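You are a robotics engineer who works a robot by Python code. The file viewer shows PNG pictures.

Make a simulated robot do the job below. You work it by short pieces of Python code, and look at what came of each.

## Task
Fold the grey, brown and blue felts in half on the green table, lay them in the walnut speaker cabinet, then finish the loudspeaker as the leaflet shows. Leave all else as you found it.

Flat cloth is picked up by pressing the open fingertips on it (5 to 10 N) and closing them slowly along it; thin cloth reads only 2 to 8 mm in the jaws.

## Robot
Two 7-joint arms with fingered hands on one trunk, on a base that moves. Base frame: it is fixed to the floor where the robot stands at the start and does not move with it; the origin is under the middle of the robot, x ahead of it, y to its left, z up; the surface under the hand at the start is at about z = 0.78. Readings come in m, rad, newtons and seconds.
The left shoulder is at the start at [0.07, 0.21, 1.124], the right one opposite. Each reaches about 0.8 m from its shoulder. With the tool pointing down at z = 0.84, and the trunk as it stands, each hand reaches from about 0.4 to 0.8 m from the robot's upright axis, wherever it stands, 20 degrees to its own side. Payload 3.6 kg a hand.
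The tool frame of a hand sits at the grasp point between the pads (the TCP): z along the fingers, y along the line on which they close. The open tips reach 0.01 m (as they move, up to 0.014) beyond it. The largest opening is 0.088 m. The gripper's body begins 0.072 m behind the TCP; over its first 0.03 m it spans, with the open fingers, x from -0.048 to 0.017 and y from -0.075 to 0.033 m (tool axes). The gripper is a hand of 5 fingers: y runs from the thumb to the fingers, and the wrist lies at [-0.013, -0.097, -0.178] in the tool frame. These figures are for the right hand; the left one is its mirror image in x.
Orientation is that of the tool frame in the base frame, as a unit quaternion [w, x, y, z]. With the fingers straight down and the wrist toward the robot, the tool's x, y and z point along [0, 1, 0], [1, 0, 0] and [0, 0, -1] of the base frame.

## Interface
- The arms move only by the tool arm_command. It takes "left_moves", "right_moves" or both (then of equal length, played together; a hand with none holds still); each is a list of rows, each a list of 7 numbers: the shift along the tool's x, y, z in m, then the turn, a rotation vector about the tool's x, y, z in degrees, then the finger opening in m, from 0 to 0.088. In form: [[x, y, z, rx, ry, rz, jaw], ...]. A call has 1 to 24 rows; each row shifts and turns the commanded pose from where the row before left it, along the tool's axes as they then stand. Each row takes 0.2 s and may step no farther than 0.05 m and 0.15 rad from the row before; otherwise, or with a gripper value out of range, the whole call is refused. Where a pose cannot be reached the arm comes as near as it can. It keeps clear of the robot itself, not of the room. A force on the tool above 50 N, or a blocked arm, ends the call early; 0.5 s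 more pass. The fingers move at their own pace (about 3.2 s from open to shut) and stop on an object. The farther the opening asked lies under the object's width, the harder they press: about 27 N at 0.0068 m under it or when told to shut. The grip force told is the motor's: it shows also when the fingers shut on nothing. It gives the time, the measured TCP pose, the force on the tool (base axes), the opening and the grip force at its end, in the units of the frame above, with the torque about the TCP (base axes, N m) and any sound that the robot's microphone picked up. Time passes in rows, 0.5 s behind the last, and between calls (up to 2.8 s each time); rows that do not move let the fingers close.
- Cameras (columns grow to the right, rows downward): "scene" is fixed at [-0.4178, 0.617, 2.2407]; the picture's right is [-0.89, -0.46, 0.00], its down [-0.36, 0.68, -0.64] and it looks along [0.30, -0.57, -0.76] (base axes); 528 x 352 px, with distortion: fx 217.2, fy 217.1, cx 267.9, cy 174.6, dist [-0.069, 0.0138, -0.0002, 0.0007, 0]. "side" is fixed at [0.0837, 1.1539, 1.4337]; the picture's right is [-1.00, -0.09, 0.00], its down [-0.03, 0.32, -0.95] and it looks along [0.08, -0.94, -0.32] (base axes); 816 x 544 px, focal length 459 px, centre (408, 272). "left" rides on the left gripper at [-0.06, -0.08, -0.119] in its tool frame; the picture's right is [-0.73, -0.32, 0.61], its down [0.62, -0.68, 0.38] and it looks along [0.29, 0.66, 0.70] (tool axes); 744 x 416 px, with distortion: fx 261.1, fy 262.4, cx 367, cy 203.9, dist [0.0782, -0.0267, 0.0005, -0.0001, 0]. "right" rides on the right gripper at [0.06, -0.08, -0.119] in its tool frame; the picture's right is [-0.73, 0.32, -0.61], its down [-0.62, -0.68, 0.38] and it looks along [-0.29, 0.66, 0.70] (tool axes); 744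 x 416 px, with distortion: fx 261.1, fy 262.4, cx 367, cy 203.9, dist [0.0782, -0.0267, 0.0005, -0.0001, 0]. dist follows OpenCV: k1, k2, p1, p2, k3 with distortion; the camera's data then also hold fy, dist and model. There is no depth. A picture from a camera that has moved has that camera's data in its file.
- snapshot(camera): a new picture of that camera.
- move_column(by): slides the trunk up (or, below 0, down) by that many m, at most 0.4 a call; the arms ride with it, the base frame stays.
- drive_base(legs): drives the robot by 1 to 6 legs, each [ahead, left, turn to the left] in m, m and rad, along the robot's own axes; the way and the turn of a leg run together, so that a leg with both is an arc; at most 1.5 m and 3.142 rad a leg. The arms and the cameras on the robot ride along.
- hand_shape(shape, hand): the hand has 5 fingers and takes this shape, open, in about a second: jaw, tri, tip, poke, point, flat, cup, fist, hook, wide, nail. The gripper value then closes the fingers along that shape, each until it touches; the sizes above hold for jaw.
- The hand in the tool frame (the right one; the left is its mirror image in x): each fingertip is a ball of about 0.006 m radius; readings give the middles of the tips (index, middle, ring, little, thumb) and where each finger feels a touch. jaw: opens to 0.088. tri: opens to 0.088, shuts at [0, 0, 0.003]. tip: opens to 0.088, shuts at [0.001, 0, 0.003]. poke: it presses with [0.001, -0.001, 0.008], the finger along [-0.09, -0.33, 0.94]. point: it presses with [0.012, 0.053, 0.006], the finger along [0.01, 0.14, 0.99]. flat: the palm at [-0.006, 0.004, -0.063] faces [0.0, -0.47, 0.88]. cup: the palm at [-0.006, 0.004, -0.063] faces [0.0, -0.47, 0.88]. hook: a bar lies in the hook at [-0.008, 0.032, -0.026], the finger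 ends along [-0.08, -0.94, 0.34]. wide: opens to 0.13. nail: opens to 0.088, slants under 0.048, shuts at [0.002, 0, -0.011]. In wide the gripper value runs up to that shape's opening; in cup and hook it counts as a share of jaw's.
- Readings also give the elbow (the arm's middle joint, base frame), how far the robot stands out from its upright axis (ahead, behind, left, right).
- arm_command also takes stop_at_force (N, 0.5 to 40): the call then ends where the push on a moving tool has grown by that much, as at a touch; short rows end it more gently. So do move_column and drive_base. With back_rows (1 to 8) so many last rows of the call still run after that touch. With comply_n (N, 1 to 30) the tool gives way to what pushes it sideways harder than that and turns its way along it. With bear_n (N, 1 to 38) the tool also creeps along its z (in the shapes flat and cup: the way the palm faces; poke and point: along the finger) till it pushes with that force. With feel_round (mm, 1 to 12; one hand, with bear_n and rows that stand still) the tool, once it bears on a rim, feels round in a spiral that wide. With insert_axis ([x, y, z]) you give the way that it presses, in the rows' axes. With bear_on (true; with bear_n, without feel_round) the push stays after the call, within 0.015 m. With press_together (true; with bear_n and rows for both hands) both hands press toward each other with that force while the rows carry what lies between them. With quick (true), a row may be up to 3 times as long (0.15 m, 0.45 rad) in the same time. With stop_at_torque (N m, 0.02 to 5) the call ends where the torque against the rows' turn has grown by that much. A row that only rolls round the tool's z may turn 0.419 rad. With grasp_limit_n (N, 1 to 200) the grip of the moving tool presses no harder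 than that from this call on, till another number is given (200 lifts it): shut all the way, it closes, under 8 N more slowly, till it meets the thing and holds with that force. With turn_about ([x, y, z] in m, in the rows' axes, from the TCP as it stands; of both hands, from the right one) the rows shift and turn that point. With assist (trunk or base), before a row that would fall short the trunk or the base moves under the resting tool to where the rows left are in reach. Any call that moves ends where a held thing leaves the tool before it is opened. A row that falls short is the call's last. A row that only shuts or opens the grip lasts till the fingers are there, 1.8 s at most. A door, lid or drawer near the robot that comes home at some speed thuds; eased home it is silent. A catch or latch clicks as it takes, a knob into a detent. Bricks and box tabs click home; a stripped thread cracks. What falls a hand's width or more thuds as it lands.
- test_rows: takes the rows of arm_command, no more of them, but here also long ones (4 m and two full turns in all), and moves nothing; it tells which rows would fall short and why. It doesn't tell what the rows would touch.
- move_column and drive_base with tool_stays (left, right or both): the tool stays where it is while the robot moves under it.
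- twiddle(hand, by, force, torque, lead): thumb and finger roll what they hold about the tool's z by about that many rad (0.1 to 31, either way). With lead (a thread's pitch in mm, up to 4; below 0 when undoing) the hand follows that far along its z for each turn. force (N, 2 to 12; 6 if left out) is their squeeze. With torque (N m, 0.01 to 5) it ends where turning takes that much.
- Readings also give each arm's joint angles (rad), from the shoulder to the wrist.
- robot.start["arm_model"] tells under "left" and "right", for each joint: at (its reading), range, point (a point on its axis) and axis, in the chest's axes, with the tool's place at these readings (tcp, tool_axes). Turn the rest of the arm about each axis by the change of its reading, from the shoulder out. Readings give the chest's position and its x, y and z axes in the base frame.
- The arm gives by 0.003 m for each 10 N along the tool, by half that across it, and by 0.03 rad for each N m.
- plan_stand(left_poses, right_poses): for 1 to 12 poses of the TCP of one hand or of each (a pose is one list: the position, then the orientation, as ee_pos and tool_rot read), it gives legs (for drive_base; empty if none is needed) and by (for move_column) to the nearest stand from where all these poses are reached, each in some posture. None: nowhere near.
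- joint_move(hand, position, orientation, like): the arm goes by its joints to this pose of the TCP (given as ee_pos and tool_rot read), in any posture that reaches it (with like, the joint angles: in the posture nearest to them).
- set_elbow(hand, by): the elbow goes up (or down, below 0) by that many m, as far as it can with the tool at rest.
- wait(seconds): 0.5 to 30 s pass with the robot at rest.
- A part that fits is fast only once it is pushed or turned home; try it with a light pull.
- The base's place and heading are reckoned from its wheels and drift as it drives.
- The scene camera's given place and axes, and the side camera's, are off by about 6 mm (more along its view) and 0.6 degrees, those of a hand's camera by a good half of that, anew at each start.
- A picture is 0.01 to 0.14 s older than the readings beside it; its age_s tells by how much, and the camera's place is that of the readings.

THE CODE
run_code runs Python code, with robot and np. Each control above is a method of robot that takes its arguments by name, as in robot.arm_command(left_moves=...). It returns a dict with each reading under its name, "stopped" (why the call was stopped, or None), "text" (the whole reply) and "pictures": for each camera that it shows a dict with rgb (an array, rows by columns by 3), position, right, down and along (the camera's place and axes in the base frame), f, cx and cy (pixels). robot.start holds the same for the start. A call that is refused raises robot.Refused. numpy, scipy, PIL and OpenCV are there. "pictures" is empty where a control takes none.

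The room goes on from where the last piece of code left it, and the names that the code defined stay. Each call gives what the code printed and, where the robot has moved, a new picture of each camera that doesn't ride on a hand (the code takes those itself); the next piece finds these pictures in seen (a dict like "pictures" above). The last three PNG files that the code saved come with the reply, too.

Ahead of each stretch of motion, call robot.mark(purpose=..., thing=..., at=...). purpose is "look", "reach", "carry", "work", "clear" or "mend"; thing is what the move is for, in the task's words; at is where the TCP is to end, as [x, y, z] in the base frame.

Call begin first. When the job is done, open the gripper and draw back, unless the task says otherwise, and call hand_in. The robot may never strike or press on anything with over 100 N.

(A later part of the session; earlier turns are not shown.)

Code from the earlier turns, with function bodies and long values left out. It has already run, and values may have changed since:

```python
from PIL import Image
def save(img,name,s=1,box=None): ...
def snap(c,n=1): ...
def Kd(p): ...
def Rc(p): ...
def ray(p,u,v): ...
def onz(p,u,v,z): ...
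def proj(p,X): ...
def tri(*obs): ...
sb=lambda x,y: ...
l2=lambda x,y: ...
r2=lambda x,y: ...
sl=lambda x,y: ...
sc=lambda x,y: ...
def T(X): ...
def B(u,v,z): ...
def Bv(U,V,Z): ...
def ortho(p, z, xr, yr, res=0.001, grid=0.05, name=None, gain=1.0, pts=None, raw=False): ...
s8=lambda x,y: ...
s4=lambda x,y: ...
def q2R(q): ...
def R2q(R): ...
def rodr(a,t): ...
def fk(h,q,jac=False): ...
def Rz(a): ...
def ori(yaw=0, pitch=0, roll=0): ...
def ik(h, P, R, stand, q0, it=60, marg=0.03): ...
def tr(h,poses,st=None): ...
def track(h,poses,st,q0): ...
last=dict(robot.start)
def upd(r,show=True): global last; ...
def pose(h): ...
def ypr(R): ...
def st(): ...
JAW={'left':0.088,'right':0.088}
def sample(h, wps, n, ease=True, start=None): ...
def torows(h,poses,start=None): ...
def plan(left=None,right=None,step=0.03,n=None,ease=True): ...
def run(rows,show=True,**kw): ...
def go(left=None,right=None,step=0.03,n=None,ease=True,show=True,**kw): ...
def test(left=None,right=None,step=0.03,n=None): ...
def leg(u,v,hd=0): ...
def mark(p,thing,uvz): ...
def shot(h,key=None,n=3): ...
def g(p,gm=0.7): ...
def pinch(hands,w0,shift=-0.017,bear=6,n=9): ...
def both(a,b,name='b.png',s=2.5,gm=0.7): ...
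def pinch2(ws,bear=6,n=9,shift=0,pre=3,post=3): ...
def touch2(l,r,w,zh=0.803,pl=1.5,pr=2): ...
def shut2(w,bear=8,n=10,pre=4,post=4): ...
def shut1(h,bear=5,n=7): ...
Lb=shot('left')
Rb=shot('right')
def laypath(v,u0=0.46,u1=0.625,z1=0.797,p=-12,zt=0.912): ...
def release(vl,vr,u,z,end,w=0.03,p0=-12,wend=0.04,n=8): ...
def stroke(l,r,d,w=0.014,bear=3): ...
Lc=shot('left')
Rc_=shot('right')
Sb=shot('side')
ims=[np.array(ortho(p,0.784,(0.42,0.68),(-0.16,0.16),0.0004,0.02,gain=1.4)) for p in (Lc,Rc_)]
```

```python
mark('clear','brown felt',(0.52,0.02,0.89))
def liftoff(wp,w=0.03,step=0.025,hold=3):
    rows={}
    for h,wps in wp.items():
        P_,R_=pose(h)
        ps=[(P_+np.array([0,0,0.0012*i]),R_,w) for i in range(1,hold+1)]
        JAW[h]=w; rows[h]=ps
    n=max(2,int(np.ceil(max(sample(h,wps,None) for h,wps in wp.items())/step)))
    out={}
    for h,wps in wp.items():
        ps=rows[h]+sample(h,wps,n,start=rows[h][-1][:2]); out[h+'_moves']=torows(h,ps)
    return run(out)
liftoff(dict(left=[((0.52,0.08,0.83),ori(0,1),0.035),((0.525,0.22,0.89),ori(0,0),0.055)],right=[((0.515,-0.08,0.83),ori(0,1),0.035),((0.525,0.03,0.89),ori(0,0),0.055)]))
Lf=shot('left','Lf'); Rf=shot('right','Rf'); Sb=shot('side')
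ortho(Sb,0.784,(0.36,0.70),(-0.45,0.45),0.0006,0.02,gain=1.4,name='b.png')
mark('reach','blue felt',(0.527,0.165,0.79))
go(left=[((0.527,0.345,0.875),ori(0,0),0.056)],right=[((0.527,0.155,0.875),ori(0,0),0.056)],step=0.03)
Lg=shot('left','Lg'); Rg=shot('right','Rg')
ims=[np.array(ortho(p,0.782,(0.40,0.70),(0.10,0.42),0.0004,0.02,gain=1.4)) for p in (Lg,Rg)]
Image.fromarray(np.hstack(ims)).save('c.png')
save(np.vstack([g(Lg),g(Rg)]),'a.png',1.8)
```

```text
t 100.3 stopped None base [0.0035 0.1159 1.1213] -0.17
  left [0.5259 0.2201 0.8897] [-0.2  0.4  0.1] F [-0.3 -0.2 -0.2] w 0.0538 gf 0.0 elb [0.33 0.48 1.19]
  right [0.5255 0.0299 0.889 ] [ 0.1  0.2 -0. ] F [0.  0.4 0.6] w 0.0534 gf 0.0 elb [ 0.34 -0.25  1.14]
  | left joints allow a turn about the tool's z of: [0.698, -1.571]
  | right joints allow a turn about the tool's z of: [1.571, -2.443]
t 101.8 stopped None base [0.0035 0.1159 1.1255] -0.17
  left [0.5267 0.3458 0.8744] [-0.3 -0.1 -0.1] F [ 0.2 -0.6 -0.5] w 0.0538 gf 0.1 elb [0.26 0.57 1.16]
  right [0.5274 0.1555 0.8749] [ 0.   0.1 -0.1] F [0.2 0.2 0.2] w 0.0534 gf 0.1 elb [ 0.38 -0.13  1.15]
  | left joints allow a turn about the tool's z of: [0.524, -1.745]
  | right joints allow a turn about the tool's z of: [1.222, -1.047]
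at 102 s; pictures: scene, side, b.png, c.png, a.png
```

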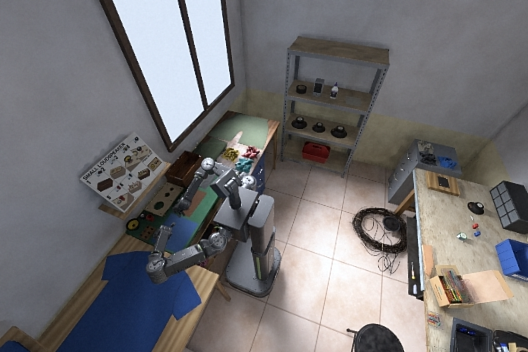

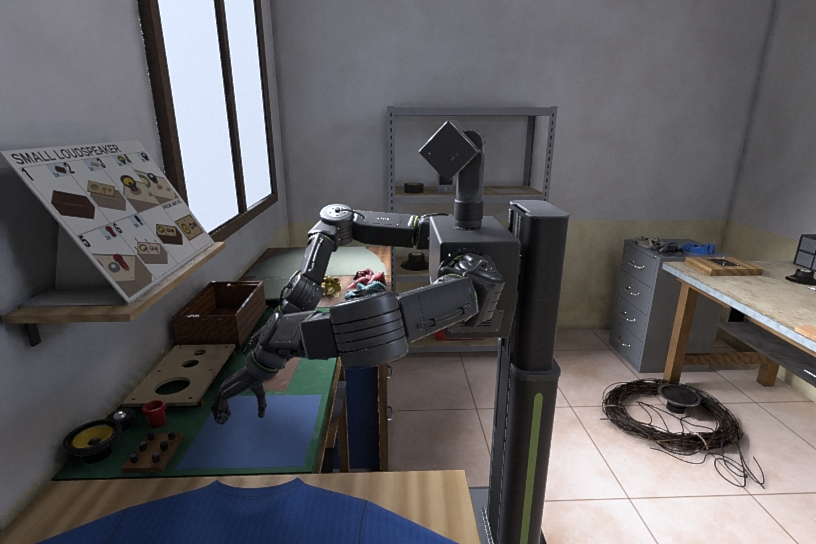

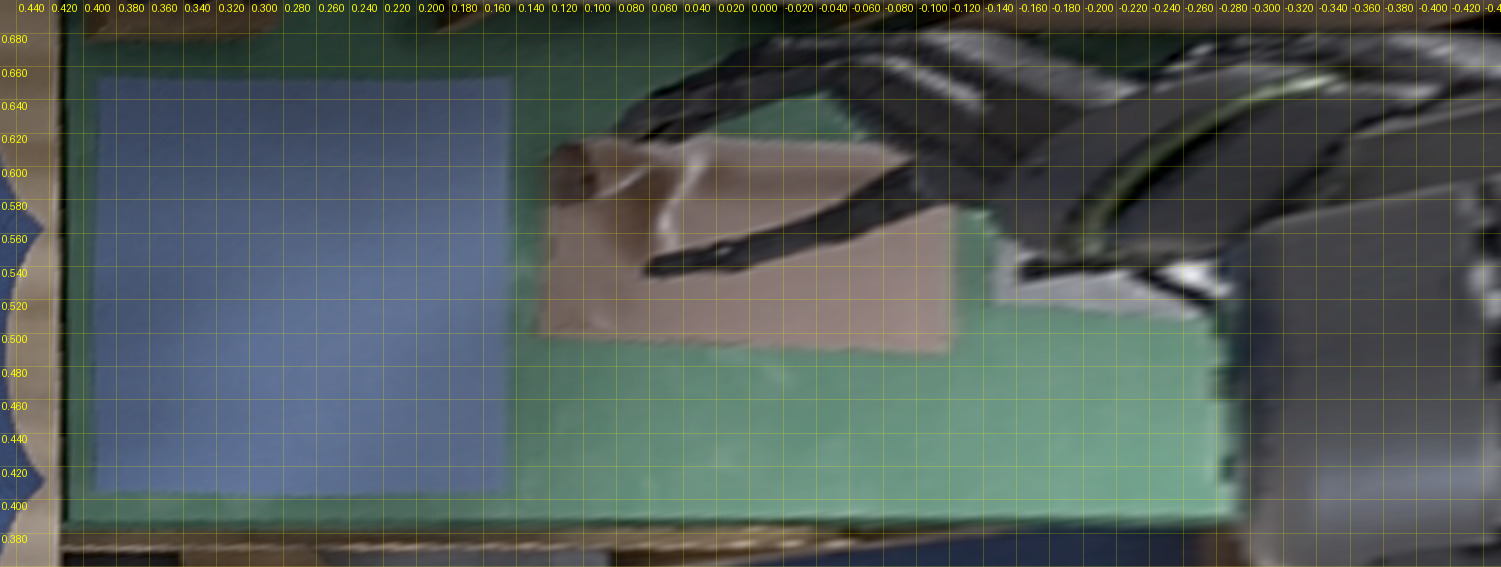

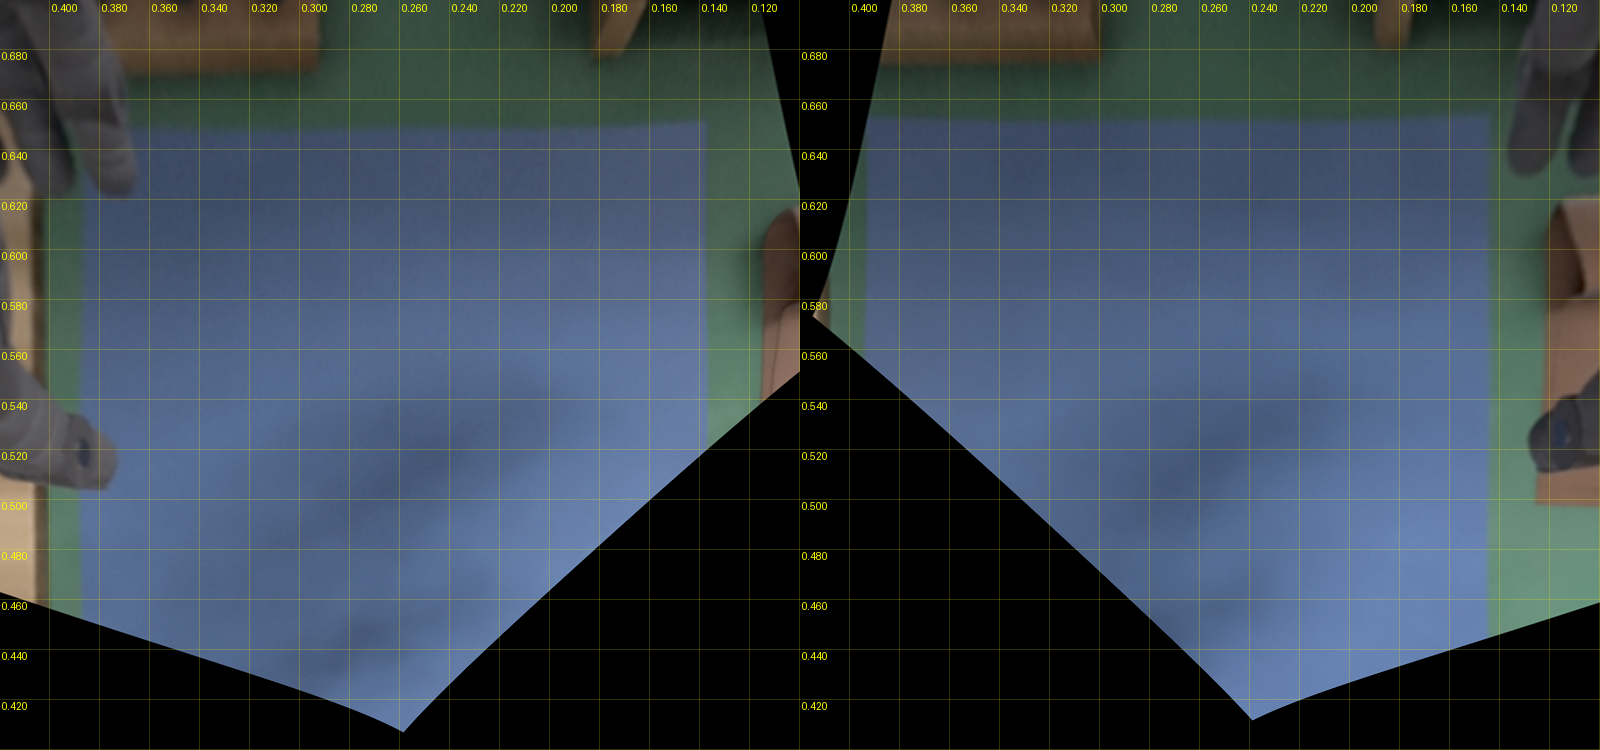

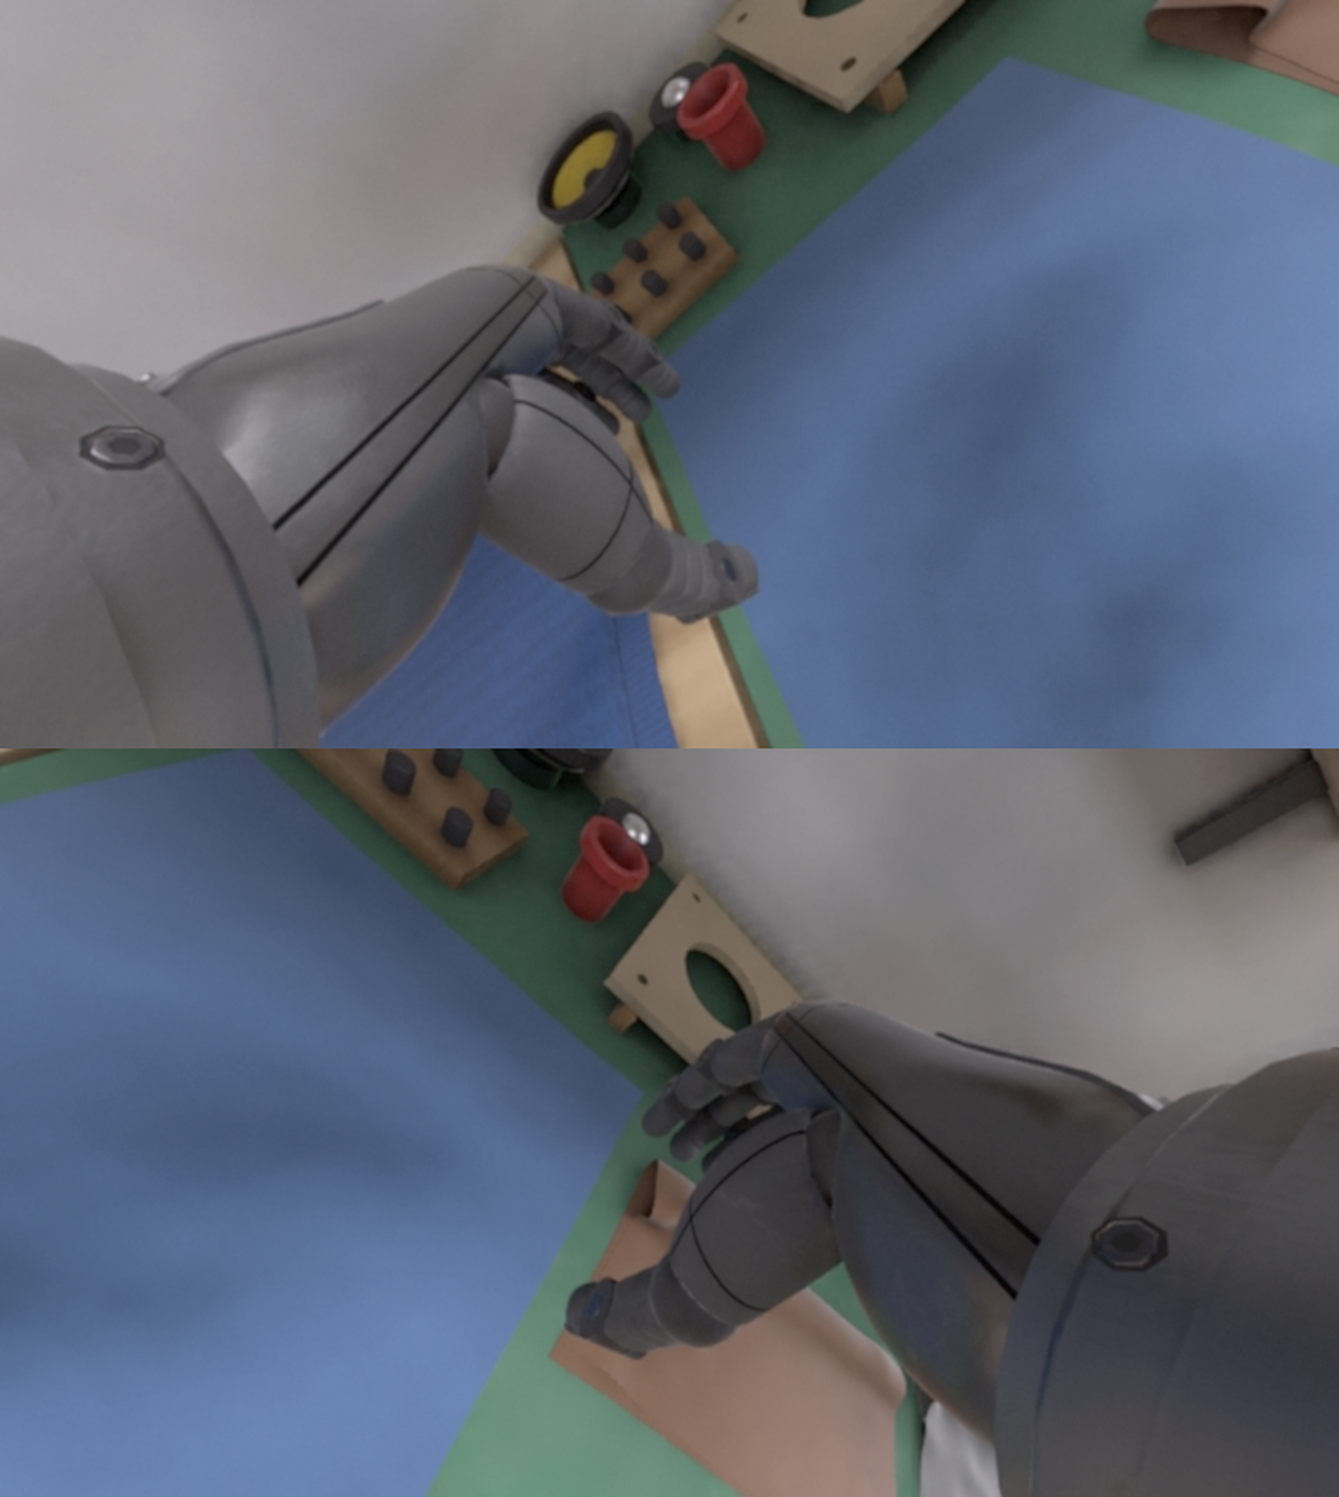

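```python
touch2((0.529,0.360),(0.529,0.169),0.052,pl=1,pr=1.5)
st(); print(last['left_fingertips'],last['right_fingertips'])
mark('work','blue felt',(0.529,0.169,0.79))
def shut3(w,bear=7,pre=4,n=11):
    seq=[w]*pre+[0]*n
    for k in range(3):
        rows=[[0,0,0,0,0,0,j] for j in seq]
        r=run(dict(left_moves=rows,right_moves=rows),bear_n=bear,show=False)
        print(r['stopped'],last['left_gripper_width'],last['right_gripper_width'])
        if not r['stopped'] or 'held thing' not in r['stopped']: break
        seq=[0]*6
    st()
shut3(0.052)
print(last['left_fingertips'],last['right_fingertips'])
Lb=shot('left'); Rb=shot('right'); Sb=shot('side')
both(Lb,Rb)
ortho(Sb,0.782,(0.36,0.70),(0.05,0.45),0.0005,0.02,gain=1.4,name='c.png')
```

```text
t 105.7 stopped stopped in row 6 (right hand): the force on the tool changed by as much as was asked; the commanded pose now lies on the row's line, as far along as the tool got base [0.0035 0.1159 1.1212] -0.17
  left [0.5289 0.3597 0.7907] [0.1 1.  0.3] F [-0.3 -0.5 -0.1] w 0.0515 gf 0.1 elb [0.27 0.56 1.12]
  right [0.5292 0.1693 0.7909] [0.1 1.1 0.2] F [0.5 0.6 0.6] w 0.0518 gf 0.1 elb [ 0.38 -0.1   1.1 ]
  | left joints allow a turn about the tool's z of: [0.524, -2.094]
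  | right joints allow a turn about the tool's z of: [1.047, -1.047]
  | stopped in row 6 (right hand): the force on the tool changed by as much as was asked; the commanded pose now lies on the row's line, as far along as the tool got
[[-0.0053, 0.0317, 0.003], [0.0086, 0.0322, 0.0032], [0.0232, 0.033, -0.0005], [0.0362, 0.0338, -0.01], [-0.0001, -0.0336, 0.0024]] [[0.0053, 0.0327, 0.0025], [-0.0096, 0.0319, 0.0028], [-0.0232, 0.0331, -0.0004], [-0.036, 0.0345, -0.0105], [-0.0002, -0.0333, 0.0017]]
None 0.0 0.0
t 111.3 stopped None base [0.0035 0.1159 1.1214] -0.17
  left [0.5297 0.3579 0.7901] [-0.1  1.3  0.1] F [ 0.7 -1.8  7.7] w 0.0 gf 27.3 elb [0.27 0.56 1.12]
  right [0.5292 0.1696 0.7915] [0.1 1.3 0.4] F [0.1 1.1 6.2] w 0.0 gf 26.9 elb [ 0.38 -0.1   1.1 ]
  | left_mean force: [-0.12, -0.66, 6.66]
  | right_mean force: [0.17, 1.05, 6.69]
  | left joints allow a turn about the tool's z of: [0.524, -2.094]
  | right joints allow a turn about the tool's z of: [1.047, -1.047]
[[-0.0052, -0.0028, 0.0009], [0.0105, 0.0, 0.0028], [0.023, -0.0011, 0.0017], [0.0358, -0.0001, -0.0111], [0.0036, -0.0067, 0.0002]] [[0.0048, 0.0009, 0.0033], [-0.0086, -0.0038, 0.0022], [-0.0233, -0.0021, 0.0001], [-0.0362, 0.0003, -0.0101], [0.0005, -0.0076, 0.0013]]
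at 111 s; pictures: scene, side, b.png, c.png
```

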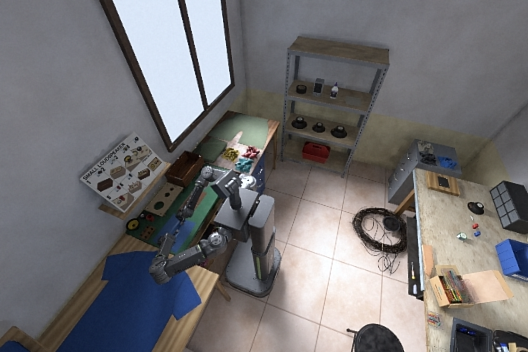

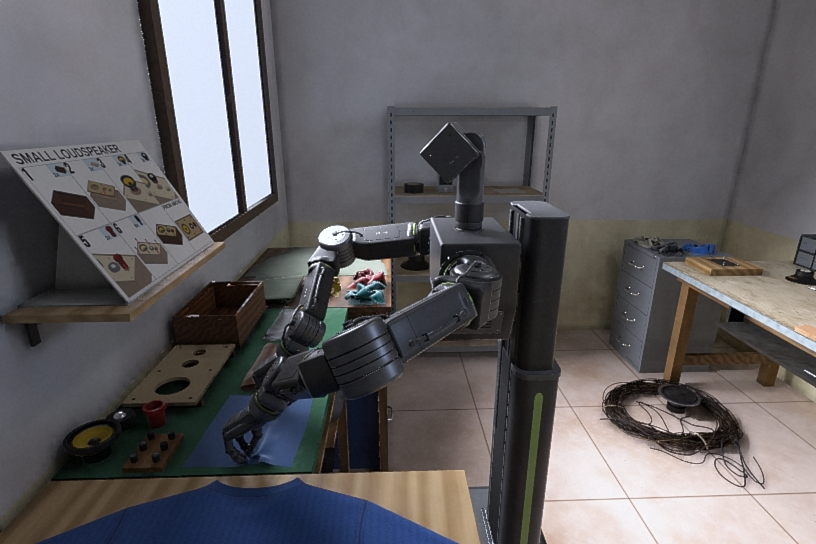

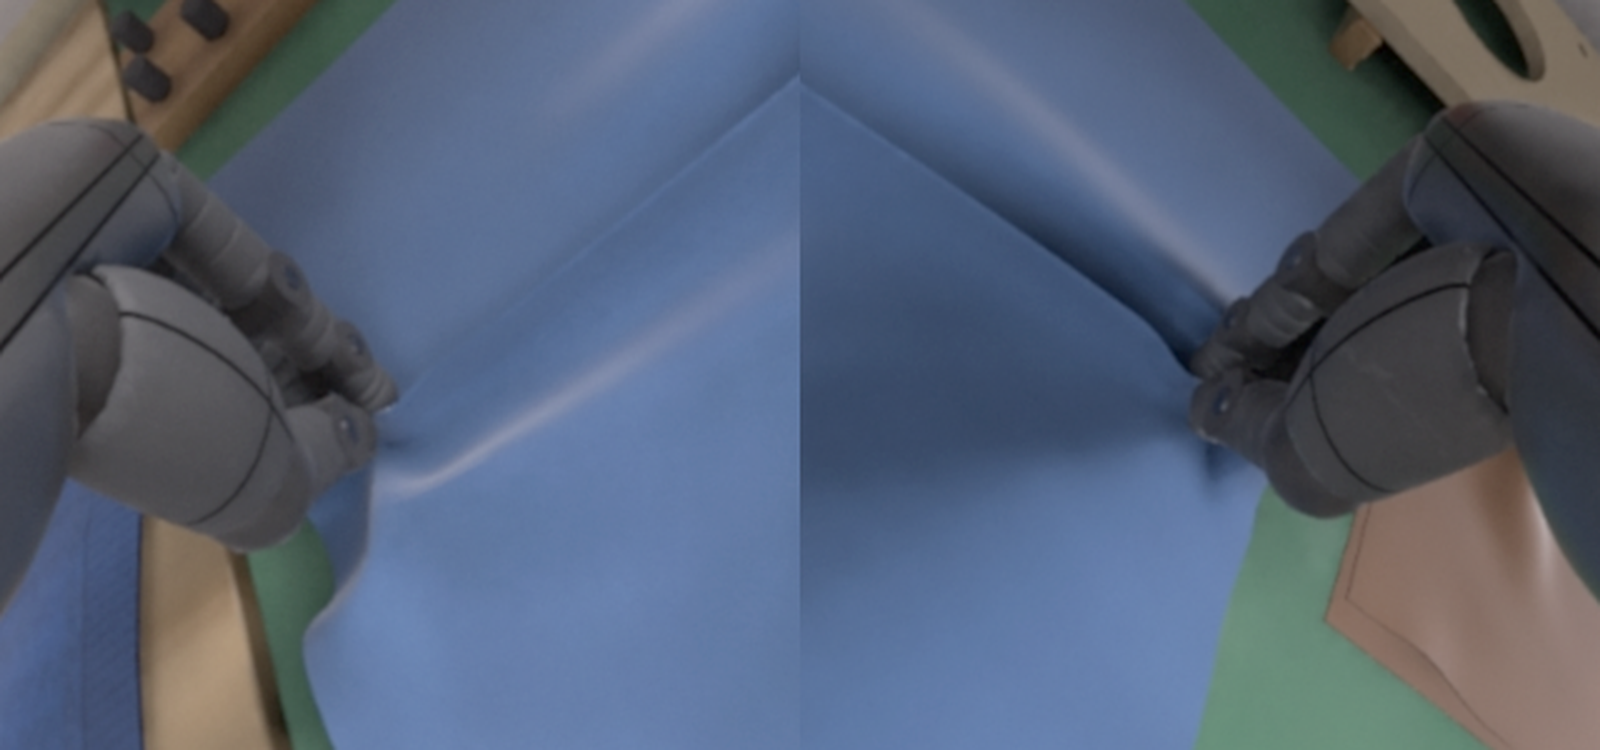

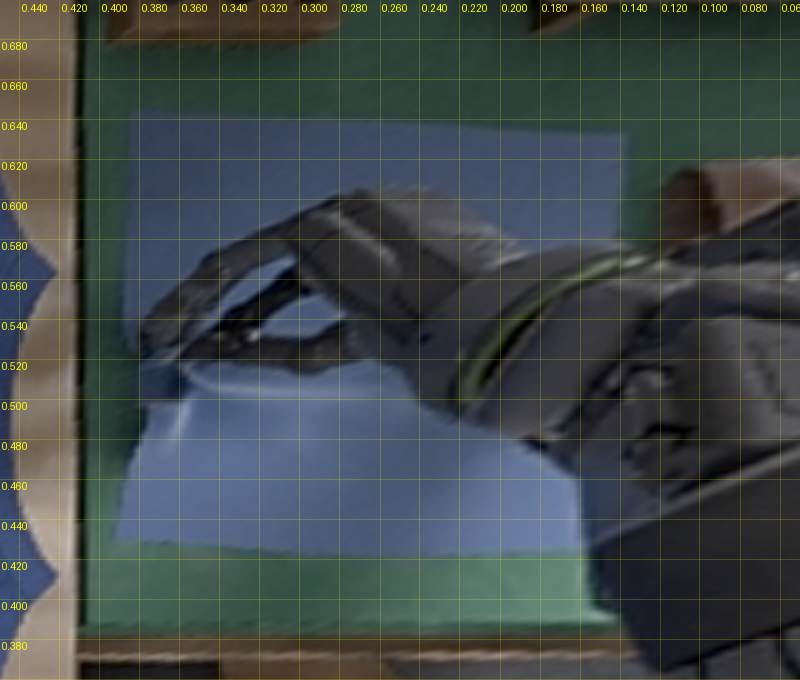

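```python
mark('work','blue felt',(0.465,0.17,0.935))
go(left=[((0.524,0.356,0.84),ori(0,1),0),((0.465,0.356,0.935),ori(0,0),0)],right=[((0.524,0.17,0.84),ori(0,1),0),((0.465,0.17,0.935),ori(0,0),0)],step=0.015)
Lb=shot('left'); Rb=shot('right'); Sb=shot('side')
save(np.vstack([g(Lb),g(Rb)]),'a.png',1.3)
test(left=laypath(0.356,0.465,0.615,zt=0.90),right=laypath(0.17,0.465,0.615,zt=0.90))
```

```text
t 114.0 stopped None base [0.0035 0.1159 1.1214] -0.17
  left [0.4647 0.3577 0.9317] [ 0.1 -0.3 -0.2] F [ 0.4  0.1 -0.5] w 0.0 gf 26.8 elb [0.2  0.6  1.17]
  right [0.4646 0.1706 0.9318] [ 0.2 -0.  -0.2] F [ 0.5 -0.1  0.2] w 0.0 gf 27.0 elb [ 0.36 -0.11  1.23]
  | left joints allow a turn about the tool's z of: [0.698, -1.571]
  | right joints allow a turn about the tool's z of: [1.047, -2.618]
every row is in reach
left fingertips at the last pose, as now bent (base frame): [[0.564, 0.424, 0.797], [0.565, 0.44, 0.794], [0.563, 0.452, 0.797], [0.564, 0.466, 0.808], [0.56, 0.432, 0.799]]
right fingertips at the last pose, as now bent (base frame): [[0.589, 0.248, 0.794], [0.586, 0.234, 0.796], [0.591, 0.22, 0.797], [0.596, 0.208, 0.807], [0.583, 0.243, 0.798]]
at 115 s; pictures: scene, side, a.png
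```

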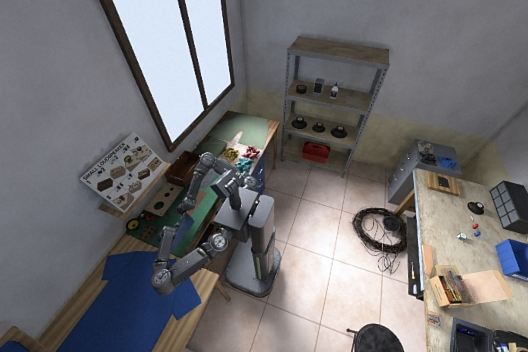

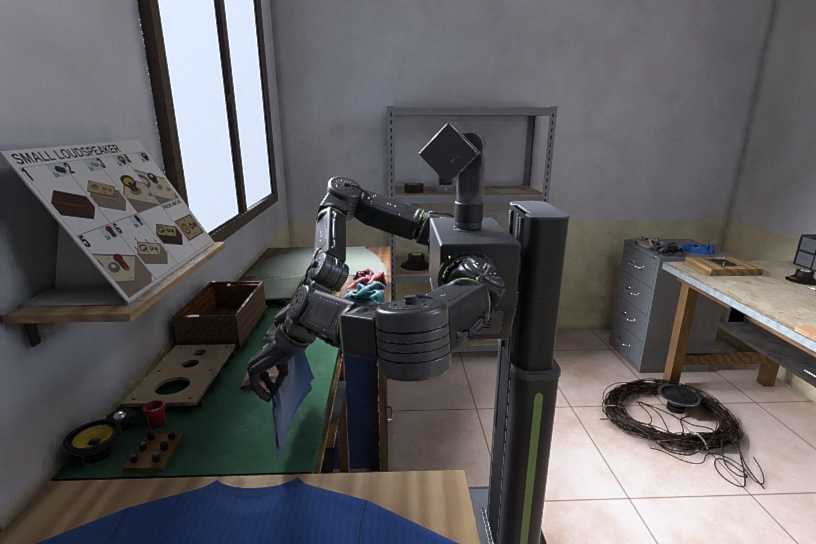

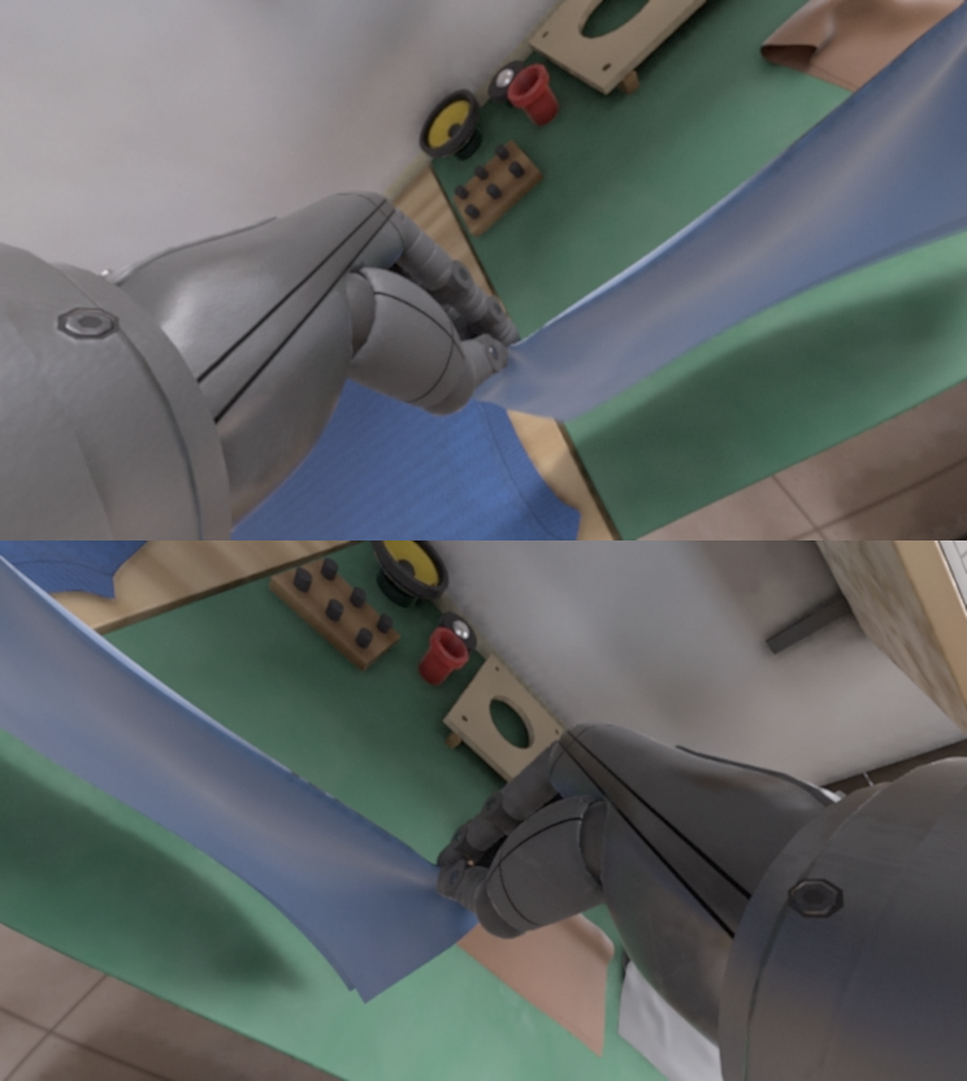

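```python
mark('work','blue felt',(0.61,0.17,0.797))
go(left=laypath(0.357,0.465,0.61,zt=0.90),right=laypath(0.17,0.465,0.61,zt=0.90),step=0.013,show=False)
mark('clear','blue felt',(0.53,0.165,0.865))
release(0.357,0.17,0.61,0.797,dict(left=(0.53,0.35,0.865),right=(0.53,0.162,0.865)),wend=0.03)
Lc=shot('left','Lh'); Rc_=shot('right','Rh'); Sb=shot('side')
ims=[np.array(ortho(p,0.784,(0.42,0.68),(0.10,0.42),0.0004,0.02,gain=1.4)) for p in (Lc,Rc_)]
Image.fromarray(np.hstack(ims)).save('c.png')
save(np.vstack([g(Lc),g(Rc_)]),'a.png',1.3)
save(g(Sb),'b.png',6,(170,300,370,480))
```

```text
t 122.3 stopped None base [0.0035 0.1159 1.1215] -0.17
  left [0.5305 0.3491 0.866 ] [ 0.3 -0.3  0. ] F [-0.2  0.1  0. ] w 0.0298 gf 0.1 elb [0.26 0.57 1.16]
  right [0.5298 0.1622 0.8654] [-0.1  0.1 -0.1] F [ 0.1  0.8 -0.4] w 0.0301 gf 0.1 elb [ 0.37 -0.11  1.16]
  | left joints allow a turn about the tool's z of: [0.524, -1.745]
  | right joints allow a turn about the tool's z of: [1.047, -0.873]
at 122 s; pictures: scene, side, c.png, a.png, b.png
```

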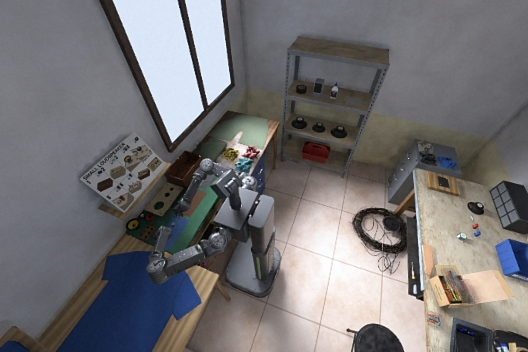

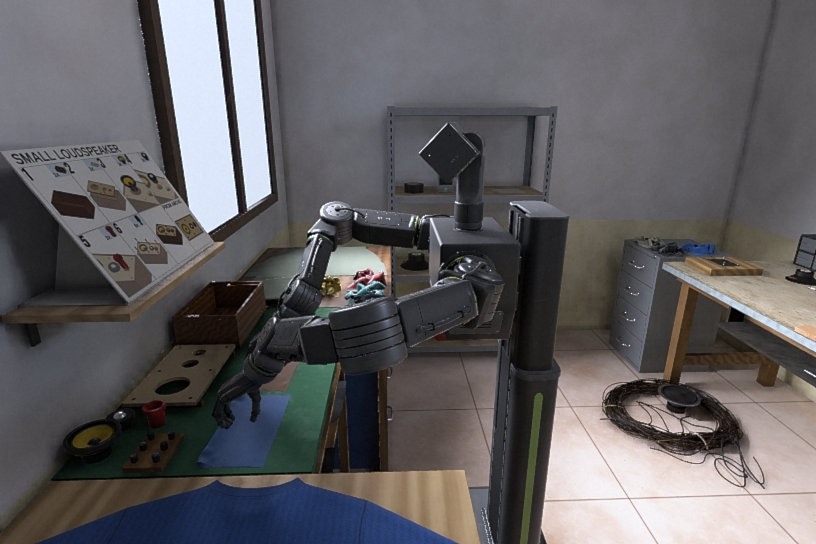

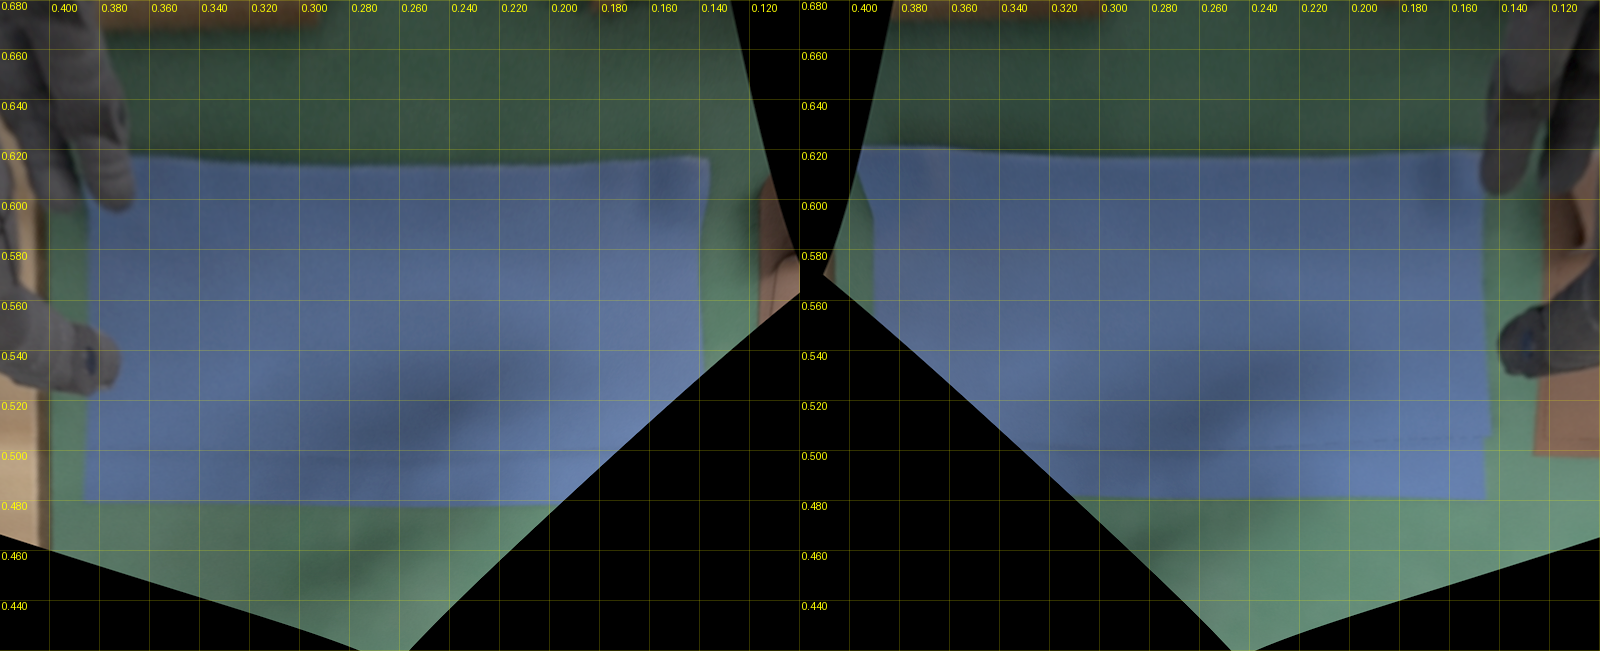

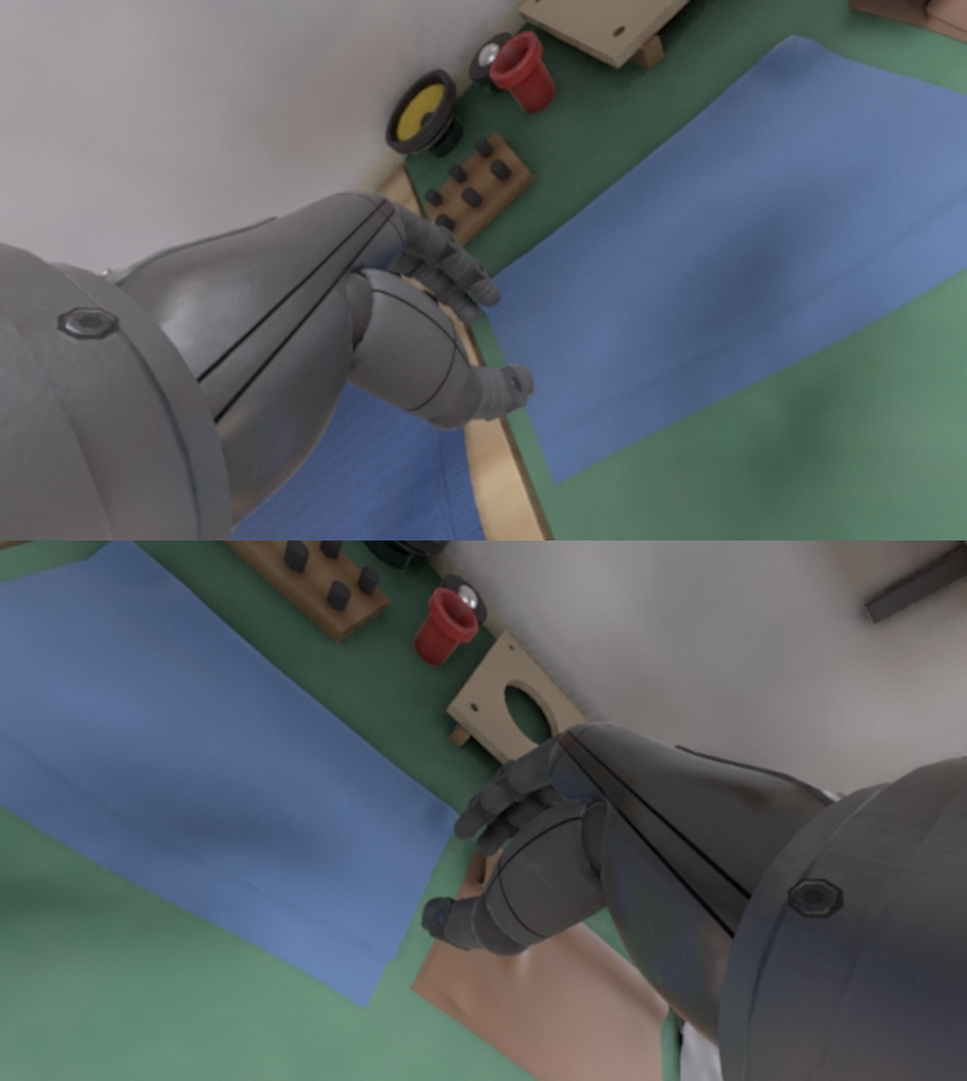

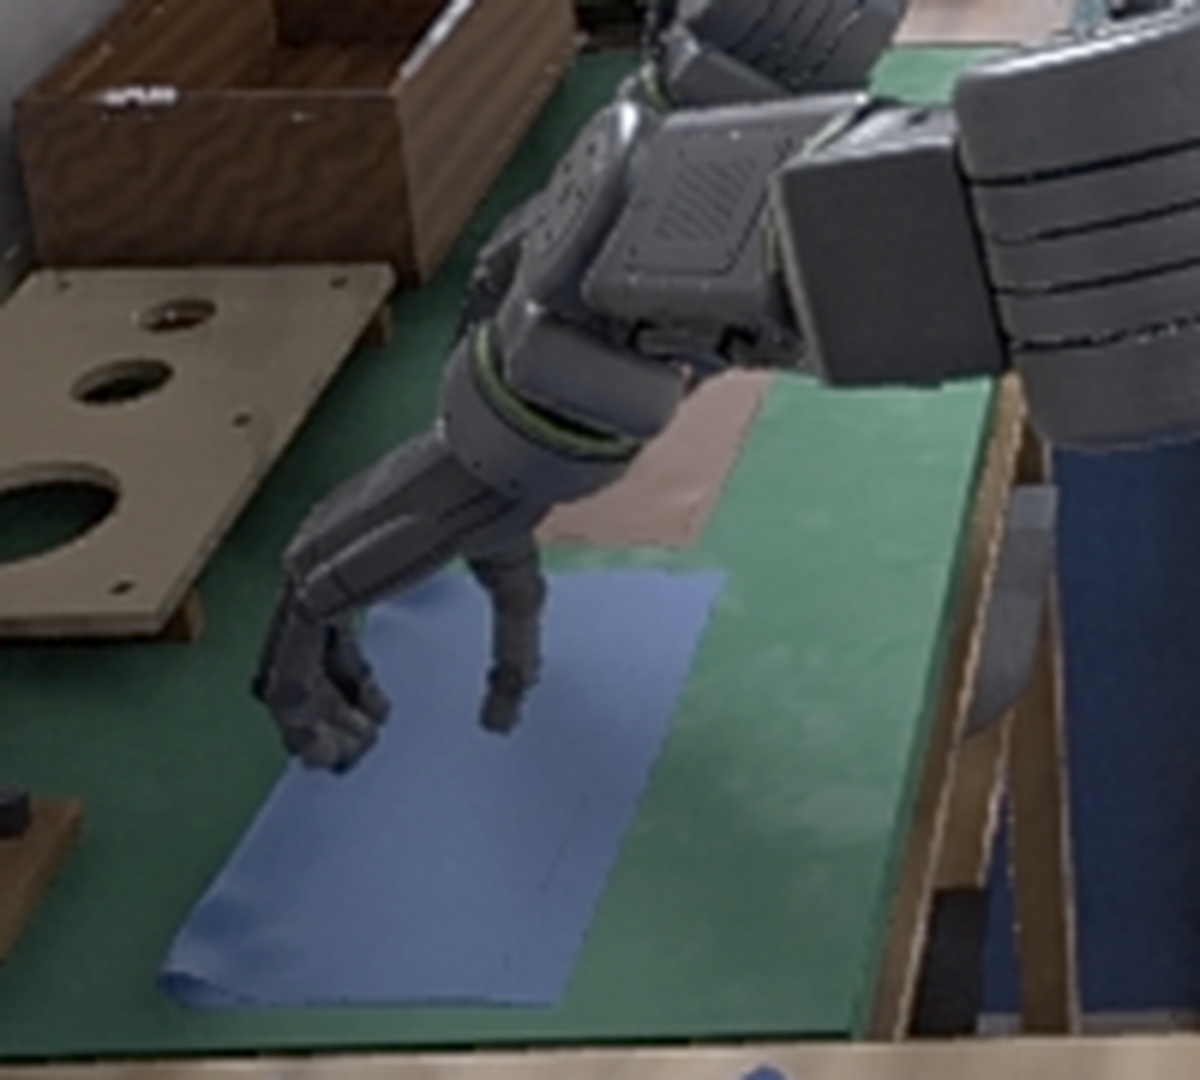

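```python
mark('work','blue felt',(0.508,0.187,0.792))
stroke((0.528,0.342),(0.53,0.187),dict(left=-0.022,right=-0.023))
mark('clear','blue felt',(0.57,0.08,0.90))
liftoff(dict(left=[((0.508,0.34,0.83),ori(0,1),0.03),((0.56,0.26,0.90),ori(0,0),0.035)],right=[((0.508,0.185,0.83),ori(0,1),0.03),((0.56,0.08,0.90),ori(0,0),0.035)]))
Lc=shot('left','Li'); Rc_=shot('right','Ri'); Sb=shot('side')
ims=[np.array(ortho(p,0.784,(0.42,0.68),(-0.16,0.42),0.0004,0.02,gain=1.4)) for p in (Lc,Rc_)]
Image.fromarray(np.vstack(ims)).save('c.png')
save(np.vstack([g(Lc),g(Rc_)]),'a.png',1.5)
```

```text
t 127.9 stopped None base [0.0035 0.1159 1.1222] -0.17
  left [0.5067 0.3421 0.7913] [0.  1.1 0. ] F [ 1.4 -0.7  4.4] w 0.0147 gf 0.1 elb [0.26 0.56 1.11]
  right [0.5068 0.1868 0.7912] [0.4 0.9 0. ] F [-0.5  0.1  2.3] w 0.016 gf 10.2 elb [ 0.38 -0.08  1.11]
  | left joints allow a turn about the tool's z of: [0.698, -2.269]
  | right joints allow a turn about the tool's z of: [1.047, -1.047]
t 131.6 stopped None base [0.0035 0.1159 1.1224] -0.17
  left [0.5598 0.2595 0.8979] [-0.   0.1  0.1] F [-0.3  0.  -0.3] w 0.0333 gf 0.0 elb [0.31 0.51 1.17]
  right [0.5594 0.0796 0.8987] [-0.2  0.1 -0.2] F [-0.2  0.5  0.6] w 0.035 gf 0.0 elb [ 0.36 -0.19  1.18]
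  | left joints allow a turn about the tool's z of: [0.698, -1.571]
  | right joints allow a turn about the tool's z of: [1.396, -2.094]
at 132 s; pictures: scene, side, c.png, a.png
```

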